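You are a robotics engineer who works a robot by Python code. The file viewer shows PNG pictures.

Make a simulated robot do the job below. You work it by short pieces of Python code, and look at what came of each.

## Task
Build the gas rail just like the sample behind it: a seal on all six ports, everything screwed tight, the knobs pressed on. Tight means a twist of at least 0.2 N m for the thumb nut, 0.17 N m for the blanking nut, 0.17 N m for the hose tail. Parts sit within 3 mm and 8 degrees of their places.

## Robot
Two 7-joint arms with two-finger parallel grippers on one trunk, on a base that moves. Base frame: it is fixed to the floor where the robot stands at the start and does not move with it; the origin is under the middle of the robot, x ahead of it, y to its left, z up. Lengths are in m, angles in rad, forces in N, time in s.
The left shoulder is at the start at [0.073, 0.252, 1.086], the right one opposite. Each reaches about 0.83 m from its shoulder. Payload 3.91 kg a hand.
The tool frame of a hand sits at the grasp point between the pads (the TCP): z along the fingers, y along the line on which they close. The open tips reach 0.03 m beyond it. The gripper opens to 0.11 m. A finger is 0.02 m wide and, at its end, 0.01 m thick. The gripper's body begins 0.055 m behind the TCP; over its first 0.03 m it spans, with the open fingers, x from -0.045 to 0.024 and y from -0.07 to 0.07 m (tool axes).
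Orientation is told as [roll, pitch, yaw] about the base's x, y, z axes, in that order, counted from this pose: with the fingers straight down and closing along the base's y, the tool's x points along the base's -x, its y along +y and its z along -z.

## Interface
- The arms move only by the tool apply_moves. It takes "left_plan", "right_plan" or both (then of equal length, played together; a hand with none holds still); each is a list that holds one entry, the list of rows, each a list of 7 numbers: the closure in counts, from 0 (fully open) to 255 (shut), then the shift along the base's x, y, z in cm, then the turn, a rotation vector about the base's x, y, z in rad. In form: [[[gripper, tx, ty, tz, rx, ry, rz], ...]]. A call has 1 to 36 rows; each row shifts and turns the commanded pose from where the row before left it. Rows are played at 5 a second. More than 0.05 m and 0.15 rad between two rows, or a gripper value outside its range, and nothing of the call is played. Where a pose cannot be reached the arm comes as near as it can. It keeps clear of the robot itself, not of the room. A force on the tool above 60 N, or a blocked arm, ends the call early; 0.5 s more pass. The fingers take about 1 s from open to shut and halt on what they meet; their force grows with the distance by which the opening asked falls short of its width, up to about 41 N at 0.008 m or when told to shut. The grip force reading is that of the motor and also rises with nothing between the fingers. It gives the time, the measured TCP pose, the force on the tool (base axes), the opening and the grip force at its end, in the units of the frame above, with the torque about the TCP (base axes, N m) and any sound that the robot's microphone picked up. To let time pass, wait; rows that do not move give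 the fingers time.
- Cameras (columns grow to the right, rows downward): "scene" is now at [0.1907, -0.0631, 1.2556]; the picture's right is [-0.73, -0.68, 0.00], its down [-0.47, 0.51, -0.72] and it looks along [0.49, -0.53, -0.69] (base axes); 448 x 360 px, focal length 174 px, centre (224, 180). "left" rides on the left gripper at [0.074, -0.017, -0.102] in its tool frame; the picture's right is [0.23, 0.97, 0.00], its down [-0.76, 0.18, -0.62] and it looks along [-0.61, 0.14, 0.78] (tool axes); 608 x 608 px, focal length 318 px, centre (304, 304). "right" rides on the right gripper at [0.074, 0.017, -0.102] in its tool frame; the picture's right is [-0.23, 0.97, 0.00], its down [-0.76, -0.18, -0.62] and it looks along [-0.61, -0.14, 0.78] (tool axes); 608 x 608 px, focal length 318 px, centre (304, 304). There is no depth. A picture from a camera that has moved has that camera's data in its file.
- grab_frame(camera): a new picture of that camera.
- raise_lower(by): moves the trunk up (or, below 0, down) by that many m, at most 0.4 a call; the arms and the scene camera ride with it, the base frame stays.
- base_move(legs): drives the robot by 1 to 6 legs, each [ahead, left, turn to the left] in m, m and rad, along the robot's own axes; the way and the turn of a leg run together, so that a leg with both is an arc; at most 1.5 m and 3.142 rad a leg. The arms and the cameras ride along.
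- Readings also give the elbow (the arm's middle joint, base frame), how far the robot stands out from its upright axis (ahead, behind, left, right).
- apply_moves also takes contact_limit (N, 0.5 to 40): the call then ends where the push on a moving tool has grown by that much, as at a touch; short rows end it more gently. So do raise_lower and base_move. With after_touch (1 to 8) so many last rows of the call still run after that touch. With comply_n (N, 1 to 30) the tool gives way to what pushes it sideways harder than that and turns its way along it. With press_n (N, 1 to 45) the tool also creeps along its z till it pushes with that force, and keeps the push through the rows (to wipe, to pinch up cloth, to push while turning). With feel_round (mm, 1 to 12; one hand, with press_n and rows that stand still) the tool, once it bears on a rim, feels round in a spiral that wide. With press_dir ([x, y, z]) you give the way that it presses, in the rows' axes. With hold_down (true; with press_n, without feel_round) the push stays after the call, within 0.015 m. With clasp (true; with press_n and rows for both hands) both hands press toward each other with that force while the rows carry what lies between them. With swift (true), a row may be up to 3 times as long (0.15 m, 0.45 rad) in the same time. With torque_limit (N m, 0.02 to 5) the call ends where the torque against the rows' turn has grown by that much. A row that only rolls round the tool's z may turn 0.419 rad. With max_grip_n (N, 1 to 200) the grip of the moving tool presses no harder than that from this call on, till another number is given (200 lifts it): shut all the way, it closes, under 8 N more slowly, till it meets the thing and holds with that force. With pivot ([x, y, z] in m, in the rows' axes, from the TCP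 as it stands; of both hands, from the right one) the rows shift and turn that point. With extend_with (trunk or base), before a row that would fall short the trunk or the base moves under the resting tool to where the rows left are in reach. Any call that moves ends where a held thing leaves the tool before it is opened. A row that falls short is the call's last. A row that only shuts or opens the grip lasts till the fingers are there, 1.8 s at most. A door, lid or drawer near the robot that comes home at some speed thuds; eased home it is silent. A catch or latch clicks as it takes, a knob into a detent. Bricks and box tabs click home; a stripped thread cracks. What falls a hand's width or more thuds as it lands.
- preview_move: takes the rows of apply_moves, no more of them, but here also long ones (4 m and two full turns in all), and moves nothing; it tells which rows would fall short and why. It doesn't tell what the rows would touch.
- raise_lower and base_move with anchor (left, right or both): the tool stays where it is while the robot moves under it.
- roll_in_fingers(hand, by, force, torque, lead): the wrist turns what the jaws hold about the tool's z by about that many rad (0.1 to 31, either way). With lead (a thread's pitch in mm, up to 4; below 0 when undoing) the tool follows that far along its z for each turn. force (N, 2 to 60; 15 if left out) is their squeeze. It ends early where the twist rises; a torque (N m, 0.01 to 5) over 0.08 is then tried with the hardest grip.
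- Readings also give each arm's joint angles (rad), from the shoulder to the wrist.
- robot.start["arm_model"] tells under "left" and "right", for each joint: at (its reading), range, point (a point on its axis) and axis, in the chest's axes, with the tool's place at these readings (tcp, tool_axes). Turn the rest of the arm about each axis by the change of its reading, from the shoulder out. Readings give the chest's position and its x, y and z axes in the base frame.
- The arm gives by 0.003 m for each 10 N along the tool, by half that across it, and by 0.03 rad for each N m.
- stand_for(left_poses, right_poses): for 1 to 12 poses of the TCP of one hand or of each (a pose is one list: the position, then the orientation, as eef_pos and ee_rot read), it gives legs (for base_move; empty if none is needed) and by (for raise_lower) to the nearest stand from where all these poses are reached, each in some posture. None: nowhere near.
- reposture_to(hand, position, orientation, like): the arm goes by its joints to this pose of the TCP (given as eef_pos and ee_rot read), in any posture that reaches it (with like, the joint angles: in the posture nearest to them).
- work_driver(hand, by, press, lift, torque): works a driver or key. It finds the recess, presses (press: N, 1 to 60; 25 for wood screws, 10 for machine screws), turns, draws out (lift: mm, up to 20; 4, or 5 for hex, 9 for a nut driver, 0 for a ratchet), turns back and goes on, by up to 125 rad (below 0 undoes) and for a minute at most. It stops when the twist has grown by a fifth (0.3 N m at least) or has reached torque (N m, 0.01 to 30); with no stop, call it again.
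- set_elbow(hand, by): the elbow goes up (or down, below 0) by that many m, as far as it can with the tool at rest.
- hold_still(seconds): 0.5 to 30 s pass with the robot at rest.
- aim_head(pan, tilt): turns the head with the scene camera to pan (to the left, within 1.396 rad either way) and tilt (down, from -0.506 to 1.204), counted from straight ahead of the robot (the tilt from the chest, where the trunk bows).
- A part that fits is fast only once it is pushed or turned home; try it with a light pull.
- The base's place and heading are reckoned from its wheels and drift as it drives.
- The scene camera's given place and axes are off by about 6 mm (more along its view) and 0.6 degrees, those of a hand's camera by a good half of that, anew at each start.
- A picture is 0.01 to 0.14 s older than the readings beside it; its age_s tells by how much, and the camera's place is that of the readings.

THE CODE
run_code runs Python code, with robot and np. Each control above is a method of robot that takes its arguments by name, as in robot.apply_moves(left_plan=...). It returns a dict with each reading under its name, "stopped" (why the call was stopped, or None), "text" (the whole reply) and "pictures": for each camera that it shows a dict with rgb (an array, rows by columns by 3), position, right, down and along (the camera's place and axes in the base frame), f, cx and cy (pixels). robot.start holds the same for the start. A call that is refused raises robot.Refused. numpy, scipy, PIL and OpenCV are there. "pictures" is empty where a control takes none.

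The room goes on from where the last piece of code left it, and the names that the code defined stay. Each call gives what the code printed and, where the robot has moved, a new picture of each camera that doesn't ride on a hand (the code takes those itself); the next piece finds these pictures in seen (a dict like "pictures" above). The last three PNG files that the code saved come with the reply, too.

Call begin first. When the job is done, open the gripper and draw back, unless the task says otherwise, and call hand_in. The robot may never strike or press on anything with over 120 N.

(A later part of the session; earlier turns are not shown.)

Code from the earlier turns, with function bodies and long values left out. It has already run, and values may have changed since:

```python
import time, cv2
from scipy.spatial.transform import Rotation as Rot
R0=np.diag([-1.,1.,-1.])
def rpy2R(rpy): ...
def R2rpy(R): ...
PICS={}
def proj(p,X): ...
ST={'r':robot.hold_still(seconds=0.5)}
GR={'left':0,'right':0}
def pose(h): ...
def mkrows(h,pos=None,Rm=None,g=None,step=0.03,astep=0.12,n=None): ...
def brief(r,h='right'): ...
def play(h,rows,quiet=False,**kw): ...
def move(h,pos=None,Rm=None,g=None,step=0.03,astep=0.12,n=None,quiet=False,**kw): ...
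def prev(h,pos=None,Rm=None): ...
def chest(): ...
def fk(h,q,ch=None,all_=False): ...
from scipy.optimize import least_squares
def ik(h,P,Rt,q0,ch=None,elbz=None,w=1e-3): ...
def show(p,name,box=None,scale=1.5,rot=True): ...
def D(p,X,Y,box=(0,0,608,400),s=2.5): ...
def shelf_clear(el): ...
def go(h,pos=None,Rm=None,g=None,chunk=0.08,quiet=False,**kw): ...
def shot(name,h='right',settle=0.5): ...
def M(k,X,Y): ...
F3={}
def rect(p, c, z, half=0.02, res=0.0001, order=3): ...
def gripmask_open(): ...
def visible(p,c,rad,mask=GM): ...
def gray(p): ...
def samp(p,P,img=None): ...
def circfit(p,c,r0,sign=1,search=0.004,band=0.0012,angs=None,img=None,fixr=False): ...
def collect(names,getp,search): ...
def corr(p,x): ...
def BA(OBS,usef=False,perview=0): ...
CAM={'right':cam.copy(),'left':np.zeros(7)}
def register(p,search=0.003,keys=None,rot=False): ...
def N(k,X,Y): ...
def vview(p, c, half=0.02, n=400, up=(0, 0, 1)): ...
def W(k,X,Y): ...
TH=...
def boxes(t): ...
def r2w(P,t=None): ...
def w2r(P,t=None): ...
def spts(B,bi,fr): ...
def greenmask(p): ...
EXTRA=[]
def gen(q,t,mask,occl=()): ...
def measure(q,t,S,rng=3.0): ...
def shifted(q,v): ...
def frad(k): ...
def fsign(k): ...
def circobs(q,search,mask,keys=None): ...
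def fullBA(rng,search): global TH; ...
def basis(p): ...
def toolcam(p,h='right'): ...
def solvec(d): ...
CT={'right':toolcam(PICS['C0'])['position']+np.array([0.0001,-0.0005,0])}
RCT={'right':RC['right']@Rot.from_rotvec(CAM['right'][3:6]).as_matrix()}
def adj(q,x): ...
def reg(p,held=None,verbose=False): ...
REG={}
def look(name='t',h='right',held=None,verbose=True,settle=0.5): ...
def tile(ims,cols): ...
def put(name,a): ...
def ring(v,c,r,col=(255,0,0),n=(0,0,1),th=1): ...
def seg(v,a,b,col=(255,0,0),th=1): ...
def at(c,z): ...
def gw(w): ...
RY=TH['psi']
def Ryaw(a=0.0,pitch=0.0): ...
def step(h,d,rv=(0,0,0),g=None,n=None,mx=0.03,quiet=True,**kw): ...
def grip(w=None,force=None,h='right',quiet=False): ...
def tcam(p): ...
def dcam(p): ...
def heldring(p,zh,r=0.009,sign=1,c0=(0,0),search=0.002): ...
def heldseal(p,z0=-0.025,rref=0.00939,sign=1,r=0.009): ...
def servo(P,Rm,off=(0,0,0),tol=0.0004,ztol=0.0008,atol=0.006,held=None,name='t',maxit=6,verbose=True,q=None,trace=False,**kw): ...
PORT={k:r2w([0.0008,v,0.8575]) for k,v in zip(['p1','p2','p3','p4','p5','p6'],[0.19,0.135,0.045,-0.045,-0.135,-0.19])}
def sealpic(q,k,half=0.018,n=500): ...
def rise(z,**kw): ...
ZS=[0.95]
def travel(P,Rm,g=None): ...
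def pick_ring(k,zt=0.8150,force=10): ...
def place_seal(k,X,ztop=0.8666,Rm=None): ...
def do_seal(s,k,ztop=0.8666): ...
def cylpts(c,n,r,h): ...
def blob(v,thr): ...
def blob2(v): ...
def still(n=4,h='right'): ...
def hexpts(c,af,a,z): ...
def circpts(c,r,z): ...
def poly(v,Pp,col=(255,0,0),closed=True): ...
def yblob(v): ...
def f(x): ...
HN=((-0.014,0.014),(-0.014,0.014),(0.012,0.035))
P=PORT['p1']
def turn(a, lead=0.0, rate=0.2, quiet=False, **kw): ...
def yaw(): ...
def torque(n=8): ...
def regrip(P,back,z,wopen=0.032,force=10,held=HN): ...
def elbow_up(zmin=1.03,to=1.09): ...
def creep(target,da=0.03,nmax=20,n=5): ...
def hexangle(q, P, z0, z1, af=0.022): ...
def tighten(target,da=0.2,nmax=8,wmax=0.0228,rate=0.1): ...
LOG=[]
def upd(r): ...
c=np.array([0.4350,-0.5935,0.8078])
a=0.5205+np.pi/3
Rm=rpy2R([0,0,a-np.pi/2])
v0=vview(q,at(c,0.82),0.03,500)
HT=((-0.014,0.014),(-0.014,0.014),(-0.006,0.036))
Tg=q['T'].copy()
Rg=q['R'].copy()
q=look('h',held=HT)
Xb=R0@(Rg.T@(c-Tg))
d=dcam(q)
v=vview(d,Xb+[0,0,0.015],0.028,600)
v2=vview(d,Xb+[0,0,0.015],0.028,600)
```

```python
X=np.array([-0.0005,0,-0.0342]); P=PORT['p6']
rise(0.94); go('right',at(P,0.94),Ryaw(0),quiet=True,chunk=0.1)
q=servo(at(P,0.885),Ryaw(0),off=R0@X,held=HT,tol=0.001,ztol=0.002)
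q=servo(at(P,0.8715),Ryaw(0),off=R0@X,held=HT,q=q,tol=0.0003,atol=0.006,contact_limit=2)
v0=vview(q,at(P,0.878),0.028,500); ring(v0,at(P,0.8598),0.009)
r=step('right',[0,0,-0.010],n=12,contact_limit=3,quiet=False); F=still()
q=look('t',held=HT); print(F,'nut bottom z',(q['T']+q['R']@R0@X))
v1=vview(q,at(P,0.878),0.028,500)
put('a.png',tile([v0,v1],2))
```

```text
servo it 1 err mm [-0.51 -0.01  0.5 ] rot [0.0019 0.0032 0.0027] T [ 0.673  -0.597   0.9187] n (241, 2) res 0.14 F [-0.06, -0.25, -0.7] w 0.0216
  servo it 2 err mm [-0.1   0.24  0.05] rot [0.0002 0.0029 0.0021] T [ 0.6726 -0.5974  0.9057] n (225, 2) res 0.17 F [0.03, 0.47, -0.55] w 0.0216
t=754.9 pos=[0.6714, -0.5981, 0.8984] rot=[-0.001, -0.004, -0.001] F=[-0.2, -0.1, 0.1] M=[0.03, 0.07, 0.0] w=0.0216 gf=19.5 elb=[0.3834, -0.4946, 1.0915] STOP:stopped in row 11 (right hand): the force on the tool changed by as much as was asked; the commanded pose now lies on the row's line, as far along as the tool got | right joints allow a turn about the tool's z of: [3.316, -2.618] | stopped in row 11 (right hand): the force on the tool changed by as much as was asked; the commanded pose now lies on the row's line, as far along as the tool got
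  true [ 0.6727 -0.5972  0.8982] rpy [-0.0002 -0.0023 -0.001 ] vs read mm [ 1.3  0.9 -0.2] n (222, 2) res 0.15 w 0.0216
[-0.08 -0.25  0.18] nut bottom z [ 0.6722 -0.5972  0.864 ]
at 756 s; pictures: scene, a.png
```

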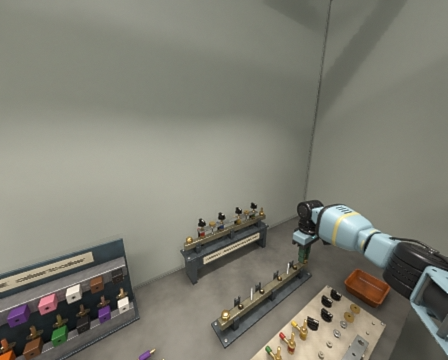

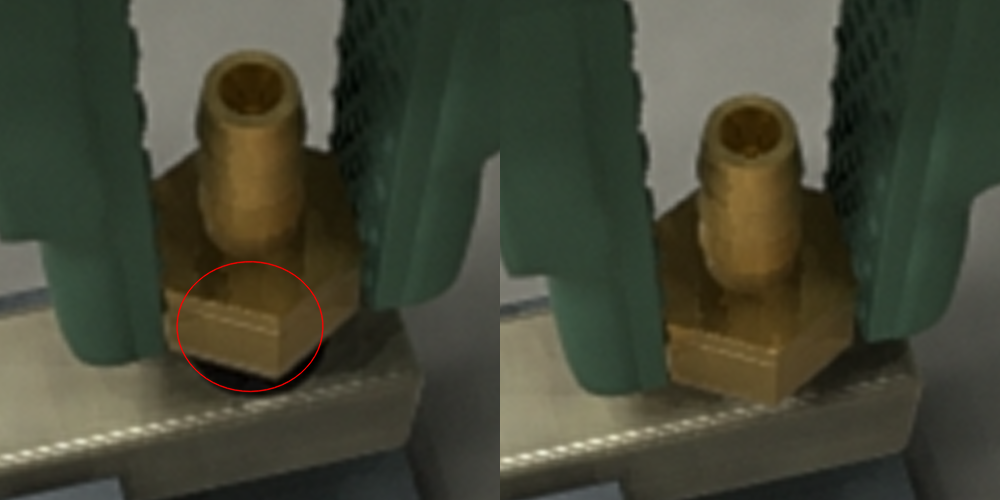

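```python
r=turn(2*np.pi/3,press_n=4,torque_limit=0.15); tot=2*np.pi/3
q=look('t',held=HT)
ims=[]
for i in range(6):
    z=max(0.8915,min(q['T'][2]+0.0003,0.895))
    y0=yaw()
    q=regrip(P,np.pi,z,held=HT); y1=yaw()
    v=vview(q,at(P,0.872),0.024,330); poly(v,hexpts(P,0.022,q['e'][2]+np.pi/2,0.860),(0,0,255)); ims.append(v)
    r=turn(np.pi,rate=0.1,press_n=3,torque_limit=0.12); tot+=y1-yaw()
    q=look('t',held=HT,verbose=False); print('total',tot,'T',q['T'])
    if r['stopped']: break
put('a.png',tile(ims,6))
```

```text
t=758.9 pos=[0.6709, -0.5985, 0.8979] rot=[-0.006, -0.009, -2.098] F=[-3.9, -1.2, 2.2] M=[-0.02, 0.09, 0.01] w=0.0216 gf=18.9 elb=[0.3837, -0.4864, 1.0773] | right joints allow a turn about the tool's z of: [1.222, -4.712]
  true [ 0.672  -0.5977  0.8974] rpy [-0.0061 -0.006  -2.097 ] vs read mm [ 1.1  0.8 -0.5] n (164, 1) res 0.24 w 0.0216
  servo it 3 err mm [-0.37 -0.48 -0.29] rot [-0.004  -0.0012 -0.0031] T [ 0.6725 -0.5966  0.8953] n (129, 2) res 0.10 F [-0.49, -0.16, 0.11] w 0.0318
  regrip w 0.0218 F [-0.38, 0.05, 0.09] M [-0.03, 0.02, -0.03]
t=774.8 pos=[0.671, -0.5991, 0.8947] rot=[0.001, -0.005, -2.094] F=[-1.7, -2.3, 3.3] M=[-0.04, -0.02, 0.0] w=0.0218 gf=8.5 elb=[0.3825, -0.4855, 1.0658] | right joints allow a turn about the tool's z of: [1.222, -4.712]
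total 5.235395102393195 T [ 0.6719 -0.5972  0.8944]
  servo it 1 err mm [ 0.12 -0.07 -0.11] rot [ 0.0031 -0.003   0.003 ] T [ 0.672  -0.5971  0.8948] n (127, 2) res 0.10 F [0.14, -0.14, 0.11] w 0.0317
  regrip w 0.0218 F [0.11, -0.06, 0.2] M [-0.01, -0.01, 0.0]
t=788.4 pos=[0.6717, -0.5984, 0.8945] rot=[0.003, 0.006, -2.092] F=[2.1, 1.9, 1.9] M=[0.02, -0.02, -0.01] w=0.0218 gf=7.7 elb=[0.3868, -0.4815, 1.0559] | right joints allow a turn about the tool's z of: [1.222, -4.712]
total 8.368395102393194 T [ 0.6719 -0.5973  0.8939]
  servo it 2 err mm [-0.02  0.07 -0.37] rot [0.0019 0.0031 0.002 ] T [ 0.6721 -0.5972  0.8945] n (130, 2) res 0.09 F [0.03, 0.46, 0.1] w 0.0319
  regrip w 0.0221 F [-0.02, -0.01, -0.1] M [0.04, -0.03, 0.01]
t=803.4 pos=[0.6716, -0.5984, 0.8944] rot=[-0.001, 0.004, -2.092] F=[2.1, 1.9, 2.4] M=[-0.01, -0.03, -0.01] w=0.0221 gf=12.0 elb=[0.3913, -0.4727, 1.0439] | right joints allow a turn about the tool's z of: [1.396, -4.712]
total 11.509395102393194 T [ 0.671  -0.5971  0.8961]
  servo it 1 err mm [-0.33  0.32  0.57] rot [ 0.0006 -0.0021 -0.0036] T [ 0.6725 -0.5974  0.8944] n (129, 2) res 0.08 F [0.19, 0.16, 0.43] w 0.0317
  regrip w 0.0217 F [-0.82, 0.39, 0.23] M [0.0, 0.08, -0.04]
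t=817.2 pos=[0.6707, -0.5977, 0.8936] rot=[-0.004, 0.0, -2.086] F=[0.9, -0.4, 2.4] M=[-0.05, 0.01, 0.02] w=0.0217 gf=9.1 elb=[0.3955, -0.4669, 1.0334] | right joints allow a turn about the tool's z of: [1.396, -4.712]
total 14.647395102393194 T [ 0.6709 -0.5974  0.8947]
  servo it 1 err mm [ 0.16 -0.32 -0.11] rot [-0.0002  0.0012  0.0025] T [ 0.672  -0.5968  0.8951] n (130, 2) res 0.11 F [0.02, -0.17, -0.24] w 0.0318
  regrip w 0.0217 F [-0.09, 0.08, 0.04] M [0.0, 0.0, -0.05]
t=830.7 pos=[0.6707, -0.5991, 0.8949] rot=[0.003, 0.0, -2.087] F=[1.5, -0.2, 2.4] M=[-0.03, -0.03, 0.06] w=0.0217 gf=8.3 elb=[0.402, -0.4601, 1.0271] | right joints allow a turn about the tool's z of: [1.92, -4.712]
total 17.786395102393193 T [ 0.6704 -0.5973  0.8964]
  servo it 4 err mm [ 0.56 -0.11 -0.26] rot [ 0.0013 -0.0001 -0.0021] T [ 0.6716 -0.597   0.8953] n (130, 2) res 0.11 F [0.27, 0.13, -0.18] w 0.0315
  regrip w 0.0217 F [0.43, -0.55, -0.05] M [-0.05, -0.06, 0.01]
t=842.0 pos=[0.6702, -0.5977, 0.8953] rot=[-0.004, -0.002, 0.808] F=[0.2, 0.0, -0.3] M=[0.03, 0.02, -0.04] w=0.0217 gf=8.1 elb=[0.3862, -0.4789, 1.0547] STOP:stopped in row 3 (right hand): the torque grew by the amount asked; the commanded pose is now the measured one | right joints allow a turn about the tool's z of: [4.712, -1.92] | stopped in row 3 (right hand): the torque grew by the amount asked; the commanded pose is now the measured one
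total 18.035395102393192 T [ 0.6717 -0.5973  0.8952]
at 843 s; pictures: scene, a.png
```

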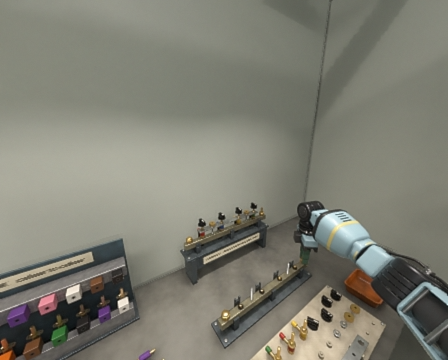

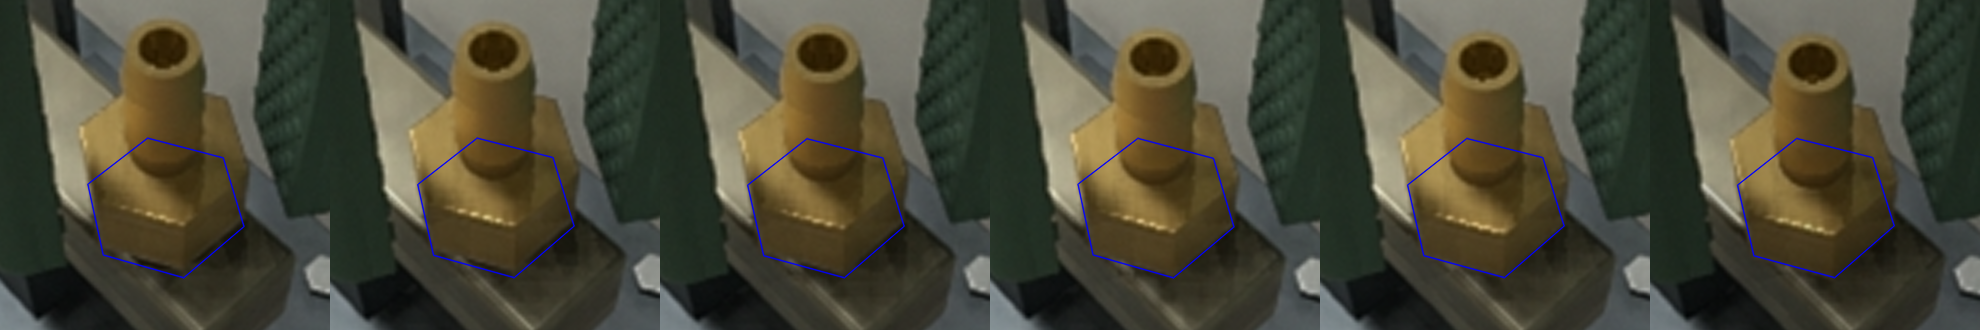

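```python
y0=yaw(); grip(0.032,200,quiet=True)
q=look('t',held=HT); a=hexangle(q,P,0.8598,0.873); print(np.degrees(a),np.degrees(y0+np.pi/2)%60)
turn(-np.pi/3,rate=0.3,quiet=True)
q=servo(at(P,0.8900),rpy2R([0,0,y0+np.pi/3]),held=HT,tol=0.0004,ztol=0.0006,atol=0.008,contact_limit=4)
r=grip(None,200)
def tighten(target,da=0.2,nmax=8,wmax=0.0228,rate=0.1,stat=None):
    for i in range(nmax):
        r=turn(da,rate=rate,quiet=True); m0=r['right_moment'][2]; M,F=torque(4)
        print('  yaw %.3f Mz first %.2f mean %.3f'%(yaw(),m0,M[2]),'F',np.round(F,1),'w',ST['r']['right_grip_width'],'gf',ST['r']['right_grip_force'])
        if m0>=target or (stat and M[2]>stat): return True
        if ST['r']['right_grip_width']>wmax: return False
    return False
tighten(0.52,nmax=10,stat=0.23)
```

```text
true [ 0.6718 -0.5972  0.8952] rpy [-0.0039 -0.0006  0.8098] vs read mm [ 1.5  0.5 -0.1] n (160, 1) res 0.10 w 0.0319
11.0 16.294989846570502
  servo it 6 err mm [-0.49  0.61  0.05] rot [ 0.0008  0.0014 -0.0017] T [ 0.6726 -0.5977  0.8899] n (99, 2) res 0.18 F [0.08, 0.11, 0.1] w 0.0319
t=853.3 pos=[0.6709, -0.5987, 0.8907] rot=[-0.002, 0.0, 1.857] F=[-0.5, -0.1, -0.03] M=[-0.03, 0.05, 0.01] w=0.0215 gf=41.1 elb=[0.3855, -0.4801, 1.0595] | right joints allow a turn about the tool's z of: [5.76, -0.873]
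  yaw 1.657 Mz first 0.18 mean 0.037 F [-2.  -2.4  0.2] w 0.0215 gf 41.0
  yaw 1.455 Mz first 0.17 mean 0.060 F [-1.6 -2.4  0.2] w 0.0215 gf 40.6
  yaw 1.260 Mz first 0.22 mean 0.085 F [-4.5 -0.2  0.1] w 0.0215 gf 40.9
  yaw 1.054 Mz first 0.25 mean 0.117 F [-4.1 -2.8  0.2] w 0.0215 gf 40.5
  yaw 0.856 Mz first 0.35 mean 0.140 F [-3.4 -1.5  0.6] w 0.0215 gf 40.7
  yaw 0.659 Mz first 0.35 mean 0.122 F [-6.7  1.1  1. ] w 0.0215 gf 40.8
  yaw 0.456 Mz first 0.37 mean 0.178 F [-4.5  0.7  0.4] w 0.0215 gf 40.9
  yaw 0.259 Mz first 0.46 mean 0.208 F [-5.   0.7  0.6] w 0.0215 gf 41.3
  yaw 0.061 Mz first 0.51 mean 0.220 F [-5.4  0.9  0.2] w 0.0215 gf 40.1
  yaw -0.142 Mz first 0.40 mean 0.205 F [-3.9  1.6 -0.2] w 0.0213 gf 41.6
at 873 s; pictures: scene
```

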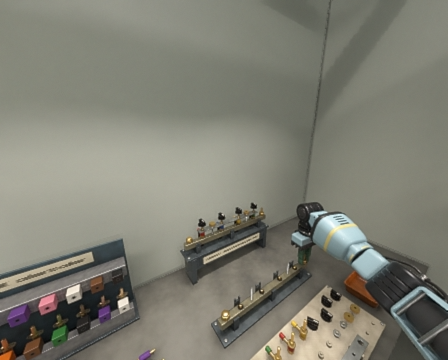

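```python
print('rest',torque(6))
q0=look('t',held=HT,verbose=False); a0=hexangle(q0,P,0.8596,0.8728)
for i in range(3):
    r=play('right',[[GR['right'],0,0,0,0,0,-0.005]]*10,quiet=True); seq=[(r['clock'],r['right_moment'][2])]
    for j in range(5):
        r=play('right',[[GR['right'],0,0,0,0,0,0]],quiet=True); seq.append((r['clock'],r['right_moment'][2]))
    print(yaw(),seq,r['right_grip_width'])
q1=look('t',held=HT,verbose=False); a1=hexangle(q1,P,0.8596,0.8728); print(np.degrees([a0,a1]),np.degrees([q0['e'][2],q1['e'][2]]))
put('a.png',tile([vview(dcam(x),[0,0,-0.022],0.02,500) for x in (q0,q1)],2))
```

```text
rest (array([0.0733, 0.145 , 0.1733]), array([-4.1167,  1.9167, -0.1167]))
-0.189 [(877.1, 0.39), (877.4, 0.21), (877.7, 0.21), (878.0, 0.2), (878.3, 0.2), (878.6, 0.14)] 0.0213
-0.238 [(880.8, 0.42), (881.1, 0.26), (881.4, 0.2), (881.7, 0.19), (882.0, 0.16), (882.3, 0.15)] 0.0213
-0.291 [(884.7, 0.41), (885.0, 0.28), (885.3, 0.2), (885.6, 0.21), (885.9, 0.18), (886.2, 0.17)] 0.0213
[22.5 12. ] [ -8.0154 -16.6305]
at 887 s; pictures: scene, a.png
```

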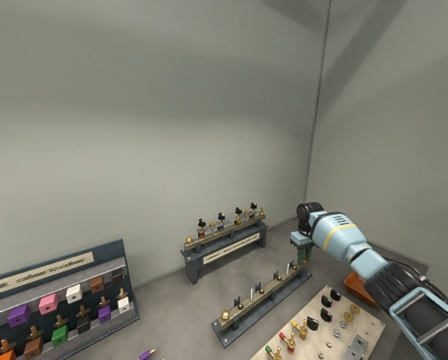

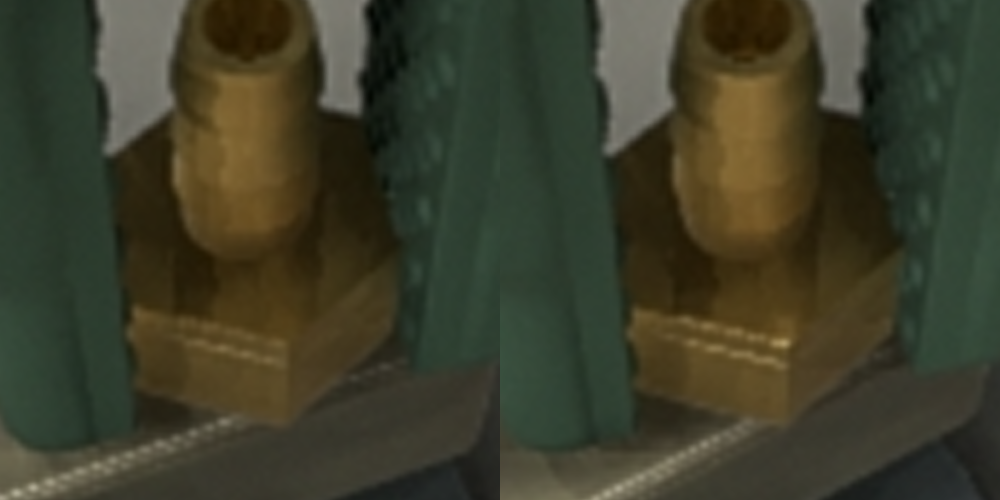

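```python
grip(0.034,quiet=True); step('right',[0,0,0.05],mx=0.015); rise(0.96)
go('right',[0.62,-0.5,0.96],Ryaw(0),g=gw(0.11),quiet=True,chunk=0.1); elbow_up(1.07,1.11)
q=look('t'); vh=vview(q,at(PORT['p6'],0.875),0.03,450)
VAL={k:r2w([w2r([0.5344,-0.2774,0])[0],w2r([0.5344,-0.2774,0])[1]+dy,0.8076]) for k,dy in [('blue',0.055),('green',0),('red',-0.055),('yellow',-0.11)]}
def drawvalve(v,c,a=0.0,Rv=None):
    Rv=Rot.from_rotvec([0,0,a]).as_matrix() if Rv is None else Rv; n=Rv[:,2]; c=np.asarray(c)
    ring(v,c,0.0086,(0,0,255),n); ring(v,c+0.0262*n,0.0098,n=n); ring(v,c+0.0625*n,0.0035,n=n)
    ring(v,c+Rv@[0.0225,0,0.0146],0.006,(255,0,255),Rv[:,0]); ring(v,c+Rv@[0.0345,0,0.0146],0.006,(255,0,255),Rv[:,0])
ims=[]
for i,y in enumerate([-0.375,-0.265]):
    go('right',[0.585,y,0.95],Ryaw(0),quiet=True,chunk=0.1); q=look('V%d'%i)
    for k in (['yellow','red'] if i==0 else ['green','blue']):
        v=vview(q,at(VAL[k],0.83)+[0.008,0,0],0.035,480); drawvalve(v,VAL[k],RY); ims.append(v)
put('a.png',tile(ims,4)); put('b.png',vh['rgb']); print(VAL)
```

```text
true [ 0.6222 -0.497   0.9609] rpy [ 0.0073 -0.0021  0.0031] vs read mm [ 1.4  1.9 -0.5] n (358, 4) res 0.10 w 0.1094
  true [ 0.5845 -0.375   0.9491] rpy [-0.008   0.0001  0.0008] vs read mm [0.2 0.6 0.2] n (447, 7) res 0.09 w 0.1094
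  true [ 0.5862 -0.2636  0.9506] rpy [0.0002 0.001  0.0006] vs read mm [-0.4  1.3 -0.9] n (388, 4) res 0.12 w 0.1094
{'blue': array([ 0.5343, -0.2224,  0.8076]), 'green': array([ 0.5344, -0.2774,  0.8076]), 'red': array([ 0.5345, -0.3324,  0.8076]), 'yellow': array([ 0.5346, -0.3874,  0.8076])}
at 898 s; pictures: scene, a.png, b.png
```

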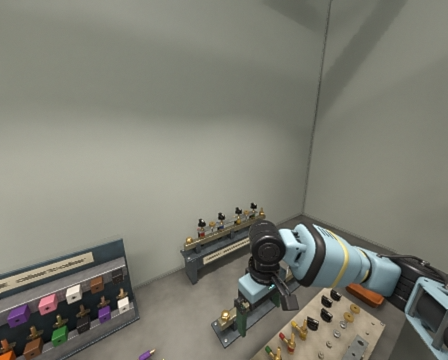

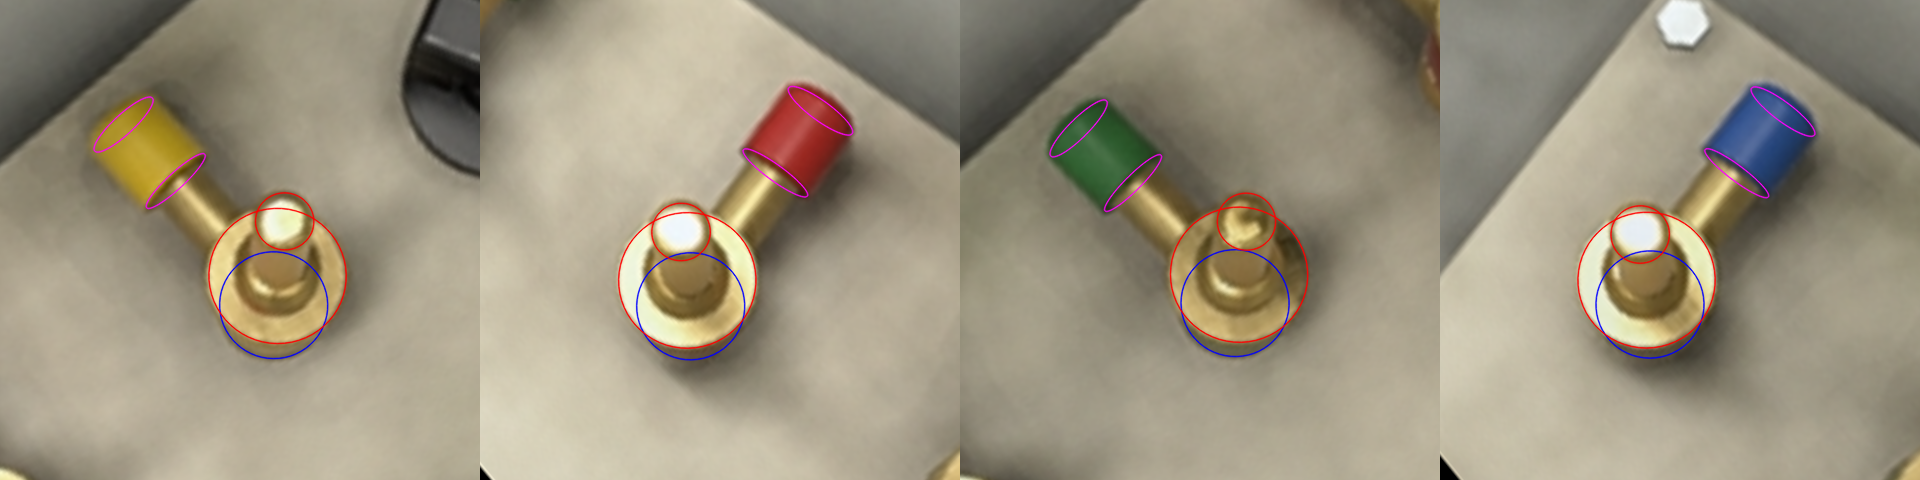

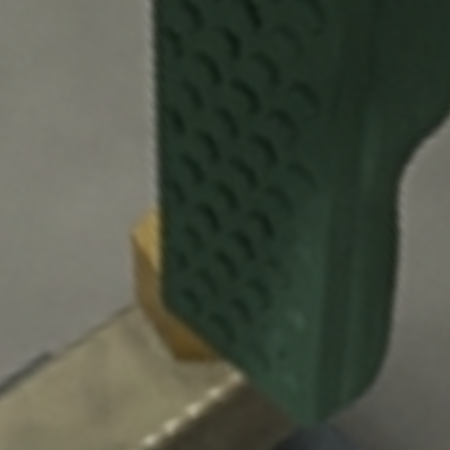

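```python
EXTRA+= [(-0.012,0.014,0.177,0.203,0.858,0.879),(-0.012,0.014,-0.203,-0.177,0.858,0.875),(-0.005,0.007,-0.196,-0.184,0.858,0.897)]
ZS[0]=0.98
HV=((-0.038,0.012),(-0.012,0.012),(-0.026,0.04))
def pick_valve(k):
    c=VAL[k]; travel(c,Ryaw(0),gw(0.030))
    step('right',[0,0,0.915-pose('right')[0][2]])
    q=servo(at(c,0.908),Ryaw(0),tol=0.001,ztol=0.002)
    q=servo(at(c,0.856),Ryaw(0),tol=0.001,ztol=0.002,q=q,contact_limit=4)
    q=servo(at(c,0.8466),Ryaw(0),tol=0.0004,ztol=0.001,q=q,contact_limit=4)
    grip(None,20)
    q=look('g',held=HV); Xb=R0@(q['R'].T@(c-q['T'])); print('  bottom in hand',Xb*1000); Xb[1]=0
    r=step('right',[0,0,0.016],mx=0.004,quiet=False); r=step('right',[0,0,0.02],mx=0.01)
    q=look('h',held=HV); d=dcam(q)
    v=vview(d,Xb+[0.005,0,0.028],0.04,700); v2=vview(d,Xb+[0.005,0,0.028],0.04,700); drawvalve(v,Xb); put('a.png',tile([v,v2],2))
    return Xb
X=pick_valve('red')
```

```text
servo it 1 err mm [0.25 0.79 0.72] rot [-0.0023 -0.0026  0.002 ] T [ 0.5342 -0.3332  0.9073] n (155, 5) res 0.07 F [-0.04, 0.08, -0.06] w 0.03
  servo it 1 err mm [ 0.19  0.19 -0.49] rot [-0.0018 -0.0031  0.0027] T [ 0.5343 -0.3326  0.8565] n (55, 1) res 0.09 F [-0.06, 0.22, 0.3] w 0.03
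  servo it 6 err mm [ 0.02  1.08 -0.51] rot [-0.0017 -0.0027  0.0023] T [ 0.5345 -0.3335  0.8471] n (45, 1) res 0.06 F [0.23, -0.14, -0.09] w 0.03
t=913.6 pos=[0.5351, -0.333, 0.846] rot=[0.001, 0.002, 0.0] F=[0.09, -0.1, -0.14] M=[0.02, 0.01, -0.01] w=0.0191 gf=19.3 elb=[0.2972, -0.5229, 1.0932] | right joints allow a turn about the tool's z of: [2.269, -3.665]
  true [ 0.5345 -0.3335  0.8472] rpy [ 0.0019  0.0026 -0.0004] vs read mm [-0.6 -0.5  1.2] n (43, 1) res 0.06 w 0.0191
  bottom in hand [  0.1412   0.9862 -39.6081]
t=915.2 pos=[0.5363, -0.3327, 0.8612] rot=[0.003, 0.002, 0.0] F=[-0.5, 0.6, -1.1] M=[-0.01, 0.0, 0.01] w=0.0191 gf=19.8 elb=[0.2982, -0.5232, 1.1021] | right joints allow a turn about the tool's z of: [2.094, -3.665]
  true [ 0.5351 -0.331   0.8809] rpy [ 0.0021  0.0015 -0.0002] vs read mm [0.4 0.8 1. ] n (76, 2) res 0.06 w 0.0191
at 917 s; pictures: scene, a.png
```

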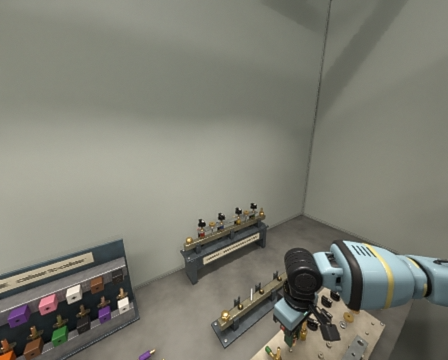

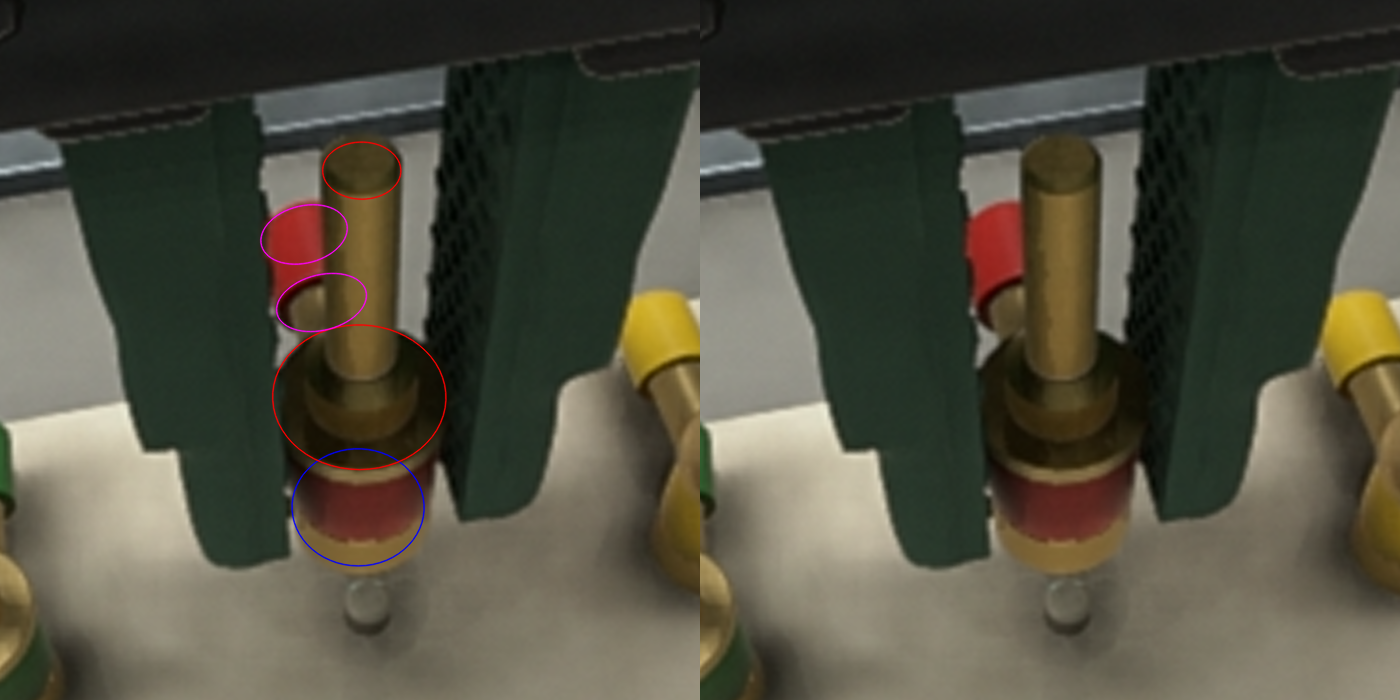

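```python
def edgemeas(q,P,Tg,rng=2.5,thr=5):
    uv=proj(q,P); tg=proj(q,P+1e-3*Tg)-uv; tg/=np.linalg.norm(tg,axis=1)[:,None]; nm=np.stack([-tg[:,1],tg[:,0]],1)
    s=np.arange(-rng-1.5,rng+1.51,0.25); img=q['rgb'].astype(np.float32); prof=0
    for a in (-0.7,0,0.7):
        U=uv[:,None,:]+nm[:,None,:]*s[None,:,None]+a*tg[:,None,:]-.5
        prof=prof+cv2.remap(img,U[...,0].astype(np.float32),U[...,1].astype(np.float32),cv2.INTER_CUBIC)/3
    from scipy.ndimage import gaussian_filter1d
    g=np.linalg.norm(gaussian_filter1d(prof,2.0,axis=1,order=1,mode='nearest'),axis=2)*4
    k=(g[:,5:-5]*np.exp(-0.5*(s[5:-5]/(rng*1.2))**2)).argmax(1)+5; ar=np.arange(len(k))
    for _ in range(4): k=np.clip(np.where(g[ar,k+1]>g[ar,k],k+1,np.where(g[ar,k-1]>g[ar,k],k-1,k)),1,len(s)-2)
    y0,y1,y2=g[ar,k-1],g[ar,k],g[ar,k+1]; off=s[k]+0.25*np.clip(0.5*(y0-y2)/(y0-2*y1+y2-1e-9),-1,1)
    return uv+nm*off[:,None],nm,(np.abs(off)<rng)&(y1>thr)
def arc(z,r,a0,a1,n=14):
    t=np.radians(np.linspace(a0,a1,n)); return np.stack([r*np.cos(t),r*np.sin(t),np.full(n,z)],1),np.stack([-np.sin(t),np.cos(t),0*t],1)
def side(r,z0,z1,a,n=10):
    z=np.linspace(z0,z1,n); return np.stack([np.full(n,r*np.cos(np.radians(a))),np.full(n,r*np.sin(np.radians(a))),z],1),np.tile([0,0,1.],(n,1))
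def fitmodel(q,parts,c0,free=(0,1,3,4),rv0=(0,0,0),rngs=(4,2,1.5),draw=None):
    Pm=np.vstack([p[0] for p in parts]); Tm=np.vstack([p[1] for p in parts]); x=np.r_[c0,rv0].astype(float); free=list(free)
    def pl(x): Rv=Rot.from_rotvec(x[3:]).as_matrix(); return x[:3]+Pm@Rv.T,Tm@Rv.T
    for rng in rngs:
        uv,nm,ok=edgemeas(q,*pl(x),rng)
        def f(y):
            xx=x.copy();xx[free]=y; return ((proj(q,pl(xx)[0])-uv)*nm).sum(1)[ok]
        s=least_squares(f,x[free],loss='soft_l1',f_scale=0.3,x_scale=[[.001]*3+[.03]*3][0][0] if False else np.array([.001]*3+[.03]*3)[free]); x[free]=s.x
    if draw is not None:
        for u in proj(draw,pl(x)[0])[ok]: cv2.circle(draw['rgb'],(int(u[0]),int(u[1])),1,(255,0,0),-1)
    return x,float(np.median(np.abs(s.fun))),float(ok.mean())
az=-13
VM=[arc(0.0625,0.0035,az-70,az+70),side(0.0035,0.040,0.060,az+92),side(0.0035,0.040,0.060,az-92),arc(0,0.0088,az+120,az+240),arc(0.0262,0.0099,az-75,az-35,6),arc(0.0262,0.0099,az+35,az+60,5),arc(0.0238,0.0099,az+135,az+225,10)]
ims=[]
for n in ['t','g','h']:
    d=dcam(REG[n]); c0=R0@(REG[n]['R'].T@(VAL['red']-REG[n]['T'])) if n=='t' else X
    v=vview(d,X+[0,0,0.028],0.032,600); x,res,ok=fitmodel(d,VM,c0,draw=v); ims.append(v); print(n,np.round(c0*1000,2),'->',np.round(x[:3]*1000,2),np.degrees(x[3:]),res,ok)
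put('a.png',tile(ims,3))
```

```text
t [  0.13   1.02 -39.51] -> [ -0.99  -0.39 -39.51] [0.3711 1.7087 0.    ] 0.39968152556388076 1.0
g [  0.14   0.   -39.61] -> [ -1.    -0.24 -39.61] [-0.0004  1.9509  0.    ] 0.4538828839042277 1.0
h [  0.14   0.   -39.61] -> [ -0.98  -0.1  -39.61] [0.1375 2.1725 0.    ] 0.5473309521115945 0.9710144927536232
at 917 s; pictures: a.png
```

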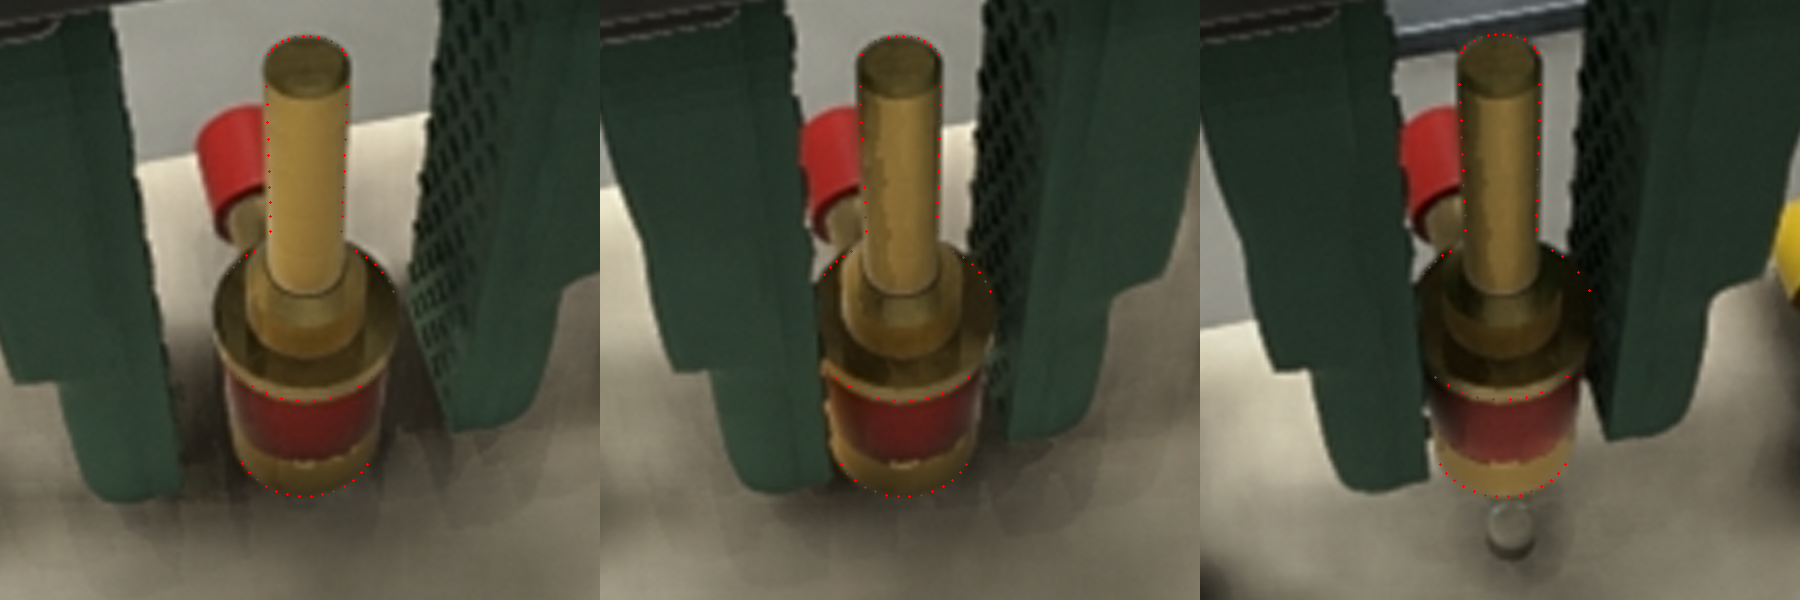

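```python
def vmodel(m,az,held=False):
    rb,rf,zf1,zf0,rs,zt,rt=m
    parts=[arc(zt,rt,az-60,az+60),side(rs,0.044,0.060,az+92),side(rs,0.044,0.060,az-92),arc(0,rb,az+125,az+235),arc(zf0,rf,az+135,az+225,10)]
    parts+=[arc(zf1,rf,az-75,az-35,6),arc(zf1,rf,az+35,az+60,5)] if held else [arc(zf1,rf,az-90,az-50,6),arc(zf1,rf,az+50,az+90,6)]
    return parts
m=np.array([0.009,0.010,0.0262,0.0238,0.0036,0.0625,0.0035]); dc=np.zeros(3)
views=[(n,k) for n in ['E1','C7','C8','C9','C10','C11','C4','C5'] for k in VAL if visible(REG[n],at(VAL[k],0.84),0.02,greenmask(PICS[n])) and visible(REG[n],at(VAL[k],0.872),0.006,greenmask(PICS[n])) and np.linalg.norm(REG[n]['position']-VAL[k])<0.27]
print(views)
def vp(m,n,k,dc):
    d=VAL[k]-REG[n]['position']; parts=vmodel(m,np.degrees(np.arctan2(d[1],d[0])))
    return VAL[k]+dc+np.vstack([p[0] for p in parts]),np.vstack([p[1] for p in parts])
for rng in (2.5,1.5):
    ms=[edgemeas(REG[n],*vp(m,n,k,dc),rng,8) for n,k in views]
    def f(y): return np.concatenate([((proj(REG[n],vp(y[:7],n,k,[y[7],y[8],0])[0])-uv)*nm).sum(1)[ok] for (n,k),(uv,nm,ok) in zip(views,ms)])
    s=least_squares(f,np.r_[m,dc[:2]],loss='cauchy',f_scale=0.3,x_scale=0.001); m=s.x[:7]; dc=np.r_[s.x[7:],0]
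print(m*1000,dc*1000,np.median(np.abs(s.fun)))
VMP=m.copy(); VM=vmodel(VMP,-13,True)
for n in ['t','g','h']:
    d=dcam(REG[n])
    for free in [(0,1,3,4),(0,1,2,3,4),(0,1,2)]:
        x,res,ok=fitmodel(d,VM,X,free=free); print(n,free,np.round(x[:3]*1000,2),np.round(np.degrees(x[3:]),2),round(res,2),ok)
```

```text
[('E1', 'blue'), ('C7', 'blue'), ('C7', 'red'), ('C7', 'yellow'), ('C8', 'red'), ('C9', 'red'), ('C9', 'yellow'), ('C10', 'blue'), ('C10', 'red'), ('C11', 'blue'), ('C4', 'yellow'), ('C5', 'yellow')]
[ 9.1013  9.7453 26.6579 23.6809  3.6354 60.9686  4.4699] [0.068  0.0269 0.    ] 0.1940140881115961
t (0, 1, 3, 4) [ -0.64  -0.48 -39.61] [0.38 1.79 0.  ] 0.47 0.9855072463768116
t (0, 1, 2, 3, 4) [ -2.05  -0.09 -36.29] [-0.04 -0.12  0.  ] 0.23 1.0
t (0, 1, 2) [ -2.    -0.08 -36.44] [0. 0. 0.] 0.24 1.0
g (0, 1, 3, 4) [ -0.75  -0.32 -39.61] [-0.06  2.01  0.  ] 0.4 0.9855072463768116
g (0, 1, 2, 3, 4) [ -2.16   0.05 -36.18] [-0.49  0.05  0.  ] 0.16 0.9855072463768116
g (0, 1, 2) [ -2.05   0.44 -36.24] [0. 0. 0.] 0.25 1.0
h (0, 1, 3, 4) [ -0.63  -0.28 -39.61] [0.05 2.5  0.  ] 0.32 0.9130434782608695
h (0, 1, 2, 3, 4) [ -1.79  -0.02 -36.99] [-0.28  0.91  0.  ] 0.21 0.8840579710144928
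h (0, 1, 2) [ -2.34   0.51 -35.68] [0. 0. 0.] 0.23 0.9565217391304348
at 917 s; pictures: none, as the robot has not moved
```

```python
def reg(p,held=None,verbose=False):
    h=p['hand']; gray(p); m=greenmask(p).copy(); q0=corr(p,CAM[h])
    Rt=basis(q0)@RCT[h].T
    q0['position']=0.5*(q0['position']+p['tcp']+Rt@CT[h])+np.array([0.0002,0.0003,0])
    if held is not None:
        P=q0['position']+(np.array([[x,y,z] for x in held[0] for y in held[1] for z in held[2]])-CT[h])@Rt.T
        cv2.fillConvexPoly(m,cv2.convexHull(proj(q0,P).astype(np.int32)),1)
    x=np.zeros(6); B=boxes(TH)
    rob=lambda e,c: np.sign(e)*c*np.sqrt(np.log1p((e/c)**2))
    for it,(rng,se) in enumerate([(4.5,0.0025),(2.5,0.001),(1.5,0)]):
        q=adj(q0,x); bi,fr,uv,nm=measure(q,TH,gen(q,TH,m),rng); P=r2w(spts(B,bi,fr))
        if it<2: co=circobs(q,se,m)
        Xc=np.array([F3[k] for k,_ in co]).reshape(-1,3); Uc=np.array([u for _,u in co]).reshape(-1,2); cs=0.6 if it==0 else 0.25
        def f(x):
            q=adj(q0,x)
            return np.concatenate([rob(((proj(q,P)-uv)*nm).sum(1)*0.5,cs),rob((proj(q,Xc)-Uc).ravel()*1.5,cs),x[:3]*400,x[3:]*1000])
        s=least_squares(f,x,x_scale=0.001); x=s.x
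    q=adj(q0,x); q['n']=(len(P),len(co)); q['res']=float(np.median(np.abs(s.fun[:len(P)]))*2) if len(P) else 0; q['x']=x
    q['R']=basis(q)@RCT[h].T; q['T']=q['position']-q['R']@CT[h]; q['e']=R2rpy(q['R'])
    if verbose: print('  true',np.round(q['T'],4),'rpy',np.round(q['e'],4),'vs read mm',np.round((q['T']-p['tcp'])*1000,1),'n',q['n'],'res %.2f'%q['res'],'w',p['w'])
    return q
for n in ['t','g']:
    q=reg(PICS[n],held=HV,verbose=True); print(R0@(q['R'].T@(VAL['red']-q['T']))*1000)
X=np.array([-0.0009,0,-0.0385]); P=PORT['p2']
def valve_in(k,X):
    P=PORT[k]; F3.pop(k,None)
    travel(P,Ryaw(0))
    q=servo(at(P,0.885),Ryaw(0),off=R0@X,held=HV,tol=0.001,ztol=0.002)
    x,res,ok=fitmodel(dcam(q),VM,X); print('  in hand',np.round(x[:3]*1000,2),np.round(np.degrees(x[3:]),2),round(res,2),ok)
    q=servo(at(P,0.870),Ryaw(0),off=R0@X,held=HV,q=q,tol=0.0003,atol=0.006,contact_limit=2)
    v0=vview(q,at(P,0.885)+[0.005,0,0],0.04,600); ring(v0,at(P,0.860),0.009)
    r=step('right',[0,0,-0.012],n=14,contact_limit=3,quiet=False); F=still()
    q=look('t',held=HV); print(F,'valve bottom',(q['T']+q['R']@R0@X))
    v1=vview(q,at(P,0.885)+[0.005,0,0],0.04,600); drawvalve(v1,at(P,0.860),RY)
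    put('a.png',tile([v0,v1],2)); return q
q=valve_in('p2',X)
```

```text
true [ 0.5359 -0.3324  0.8455] rpy [ 0.0035  0.0027 -0.0003] vs read mm [ 0.8  0.7 -0.5] n (40, 1) res 0.17 w 0.03
[ -1.3123  -0.1542 -37.9403]
  true [ 0.5359 -0.3323  0.8456] rpy [ 0.0037  0.0026 -0.0002] vs read mm [ 0.8  0.7 -0.4] n (42, 1) res 0.19 w 0.0191
[ -1.2926  -0.2015 -38.0153]
  servo it 2 err mm [-0.07  0.38  0.21] rot [-0.0008  0.001   0.0007] T [ 0.6725 -0.2725  0.9233] n (374, 2) res 0.12 F [0.3, -0.09, -0.42] w 0.0191
  in hand [ -1.27  -0.1  -38.5 ] [-0.1   1.46  0.  ] 0.39 0.9420289855072463
  servo it 2 err mm [-0.05 -0.17 -0.47] rot [0.0006 0.0012 0.0018] T [ 0.6724 -0.2719  0.909 ] n (362, 2) res 0.15 F [0.55, 0.11, -0.73] w 0.0191
t=927.5 pos=[0.6718, -0.274, 0.9021] rot=[0.0, 0.0, 0.0] F=[-0.1, -0.7, -1.2] M=[0.03, -0.01, 0.01] w=0.0191 gf=20.3 elb=[0.4245, -0.4598, 1.064] STOP:stopped in row 11 (right hand): the force on the tool changed by as much as was asked; the commanded pose now lies on the row's line, as far along as the tool got | right joints allow a turn about the tool's z of: [2.269, -3.665] | stopped in row 11 (right hand): the force on the tool changed by as much as was asked; the commanded pose now lies on the row's line, as far along as the tool got
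  true [ 0.6719 -0.2722  0.9024] rpy [-0.0008 -0.0017  0.001 ] vs read mm [-0.   1.8  0.6] n (356, 2) res 0.14 w 0.0191
[-0.13 -0.12 -1.09] valve bottom [ 0.6711 -0.2723  0.8639]
at 929 s; pictures: scene, a.png
```

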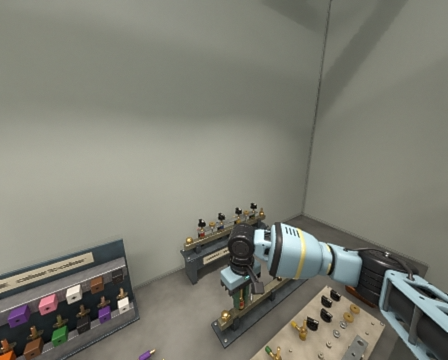

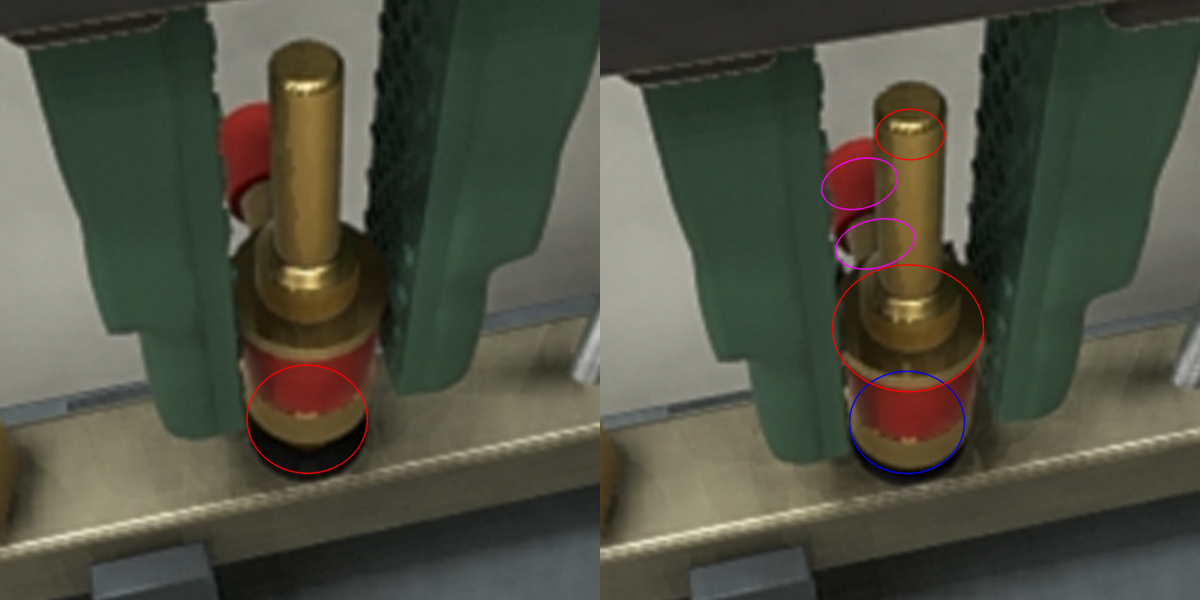

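```python
X=np.array([-0.0013,0,-0.038])
def seat(P,X,zgoal,held,lim=4,tries=4,q=None,Rm=None,lift=0.0006,tol=0.0003):
    Rm=Ryaw(0) if Rm is None else Rm
    for i in range(tries):
        if q is None: q=look('t',held=held,verbose=False)
        b=q['T']+q['R']@R0@X
        q=servo(at(P,b[2]+lift),Rm,off=R0@X,held=held,q=q,tol=tol,ztol=0.001,atol=0.01,maxit=4,contact_limit=4)
        b=q['T']+q['R']@R0@X; dz=zgoal-0.002-b[2]
        r=step('right',[0,0,dz],n=max(3,int(-dz/0.0007)),contact_limit=lim); F=still()
        q=look('t',held=held,verbose=False); b=q['T']+q['R']@R0@X; print('  try',i,'stop',bool(r['stopped']),'F',F,'bottom',b,'off mm',np.round((b-at(P,zgoal))*1000,2))
        if b[2]<zgoal+0.0008: break
    return q
q=seat(P,X,0.860,HV,q=q,tries=2)
v1=vview(q,at(P,0.885)+[0.005,0,0],0.04,600); drawvalve(v1,at(P,0.860),RY); put('a.png',v1['rgb'])
```

```text
servo it 4 err mm [-0.05  0.48  0.29] rot [0.0008 0.0017 0.0026] T [ 0.6728 -0.2726  0.9027] n (354, 2) res 0.17 F [0.13, 0.19, 0.25] w 0.0191
  try 0 stop False F [ 0.27 -0.14  2.44] bottom [ 0.671  -0.2722  0.86  ] off mm [-0.55 -0.03  0.01]
at 937 s; pictures: scene, a.png
```

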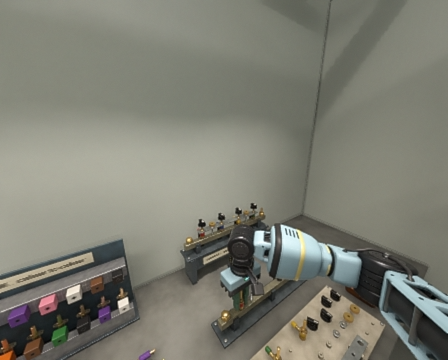

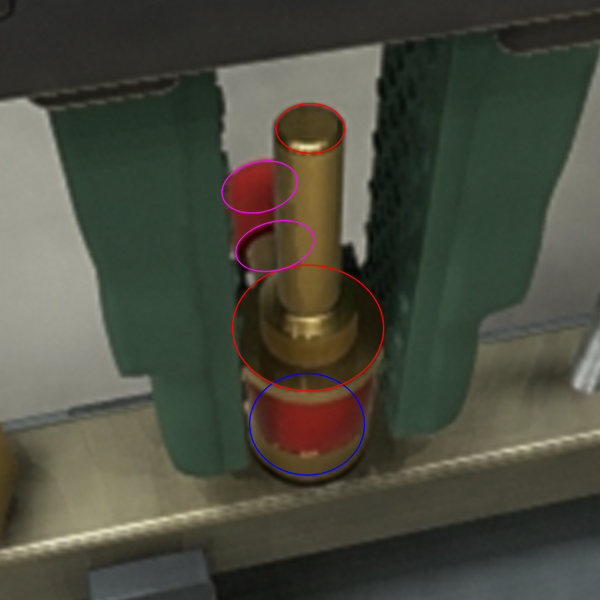

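```python
def valve_finish(k,X):
    P=PORT[k]
    r=step('right',[0,0,-0.002],n=4,contact_limit=6); F=still(); q=look('t',held=HV,verbose=False); print('  pressed',F,q['T']+q['R']@R0@X)
    if F[2]>4: step('right',[0,0,0.0007]); print(still())
    grip(0.032,quiet=True); step('right',[0,0,0.02],mx=0.01); rise(0.975)
    v=w2r(P)[1]; EXTRA.extend([(-0.009,0.011,v-0.01,v+0.01,0.858,0.893),(-0.003,0.005,v-0.004,v+0.004,0.89,0.924),(0.0,0.038,v-0.006,v+0.006,0.868,0.882)])
    go('right',[P[0]+0.02,P[1],0.975],Ryaw(0),g=gw(0.07),quiet=True); q=look('t')
    v1=vview(q,at(P,0.885)+[0.008,0,0],0.04,600); v2=vview(q,at(P,0.885)+[0.008,0,0],0.04,600); drawvalve(v1,at(P,0.860),RY); return [v1,v2]
put('a.png',tile(valve_finish('p2',X),2))
```

```text
pressed [ 0.   -0.47  4.38] [ 0.671  -0.2721  0.86  ]
[-0.34 -0.41  4.67]
  true [ 0.6906 -0.271   0.9747] rpy [-0.0008 -0.0006  0.0008] vs read mm [ 0.3  2.1 -1.3] n (399, 3) res 0.16 w 0.0699
at 945 s; pictures: scene, a.png
```

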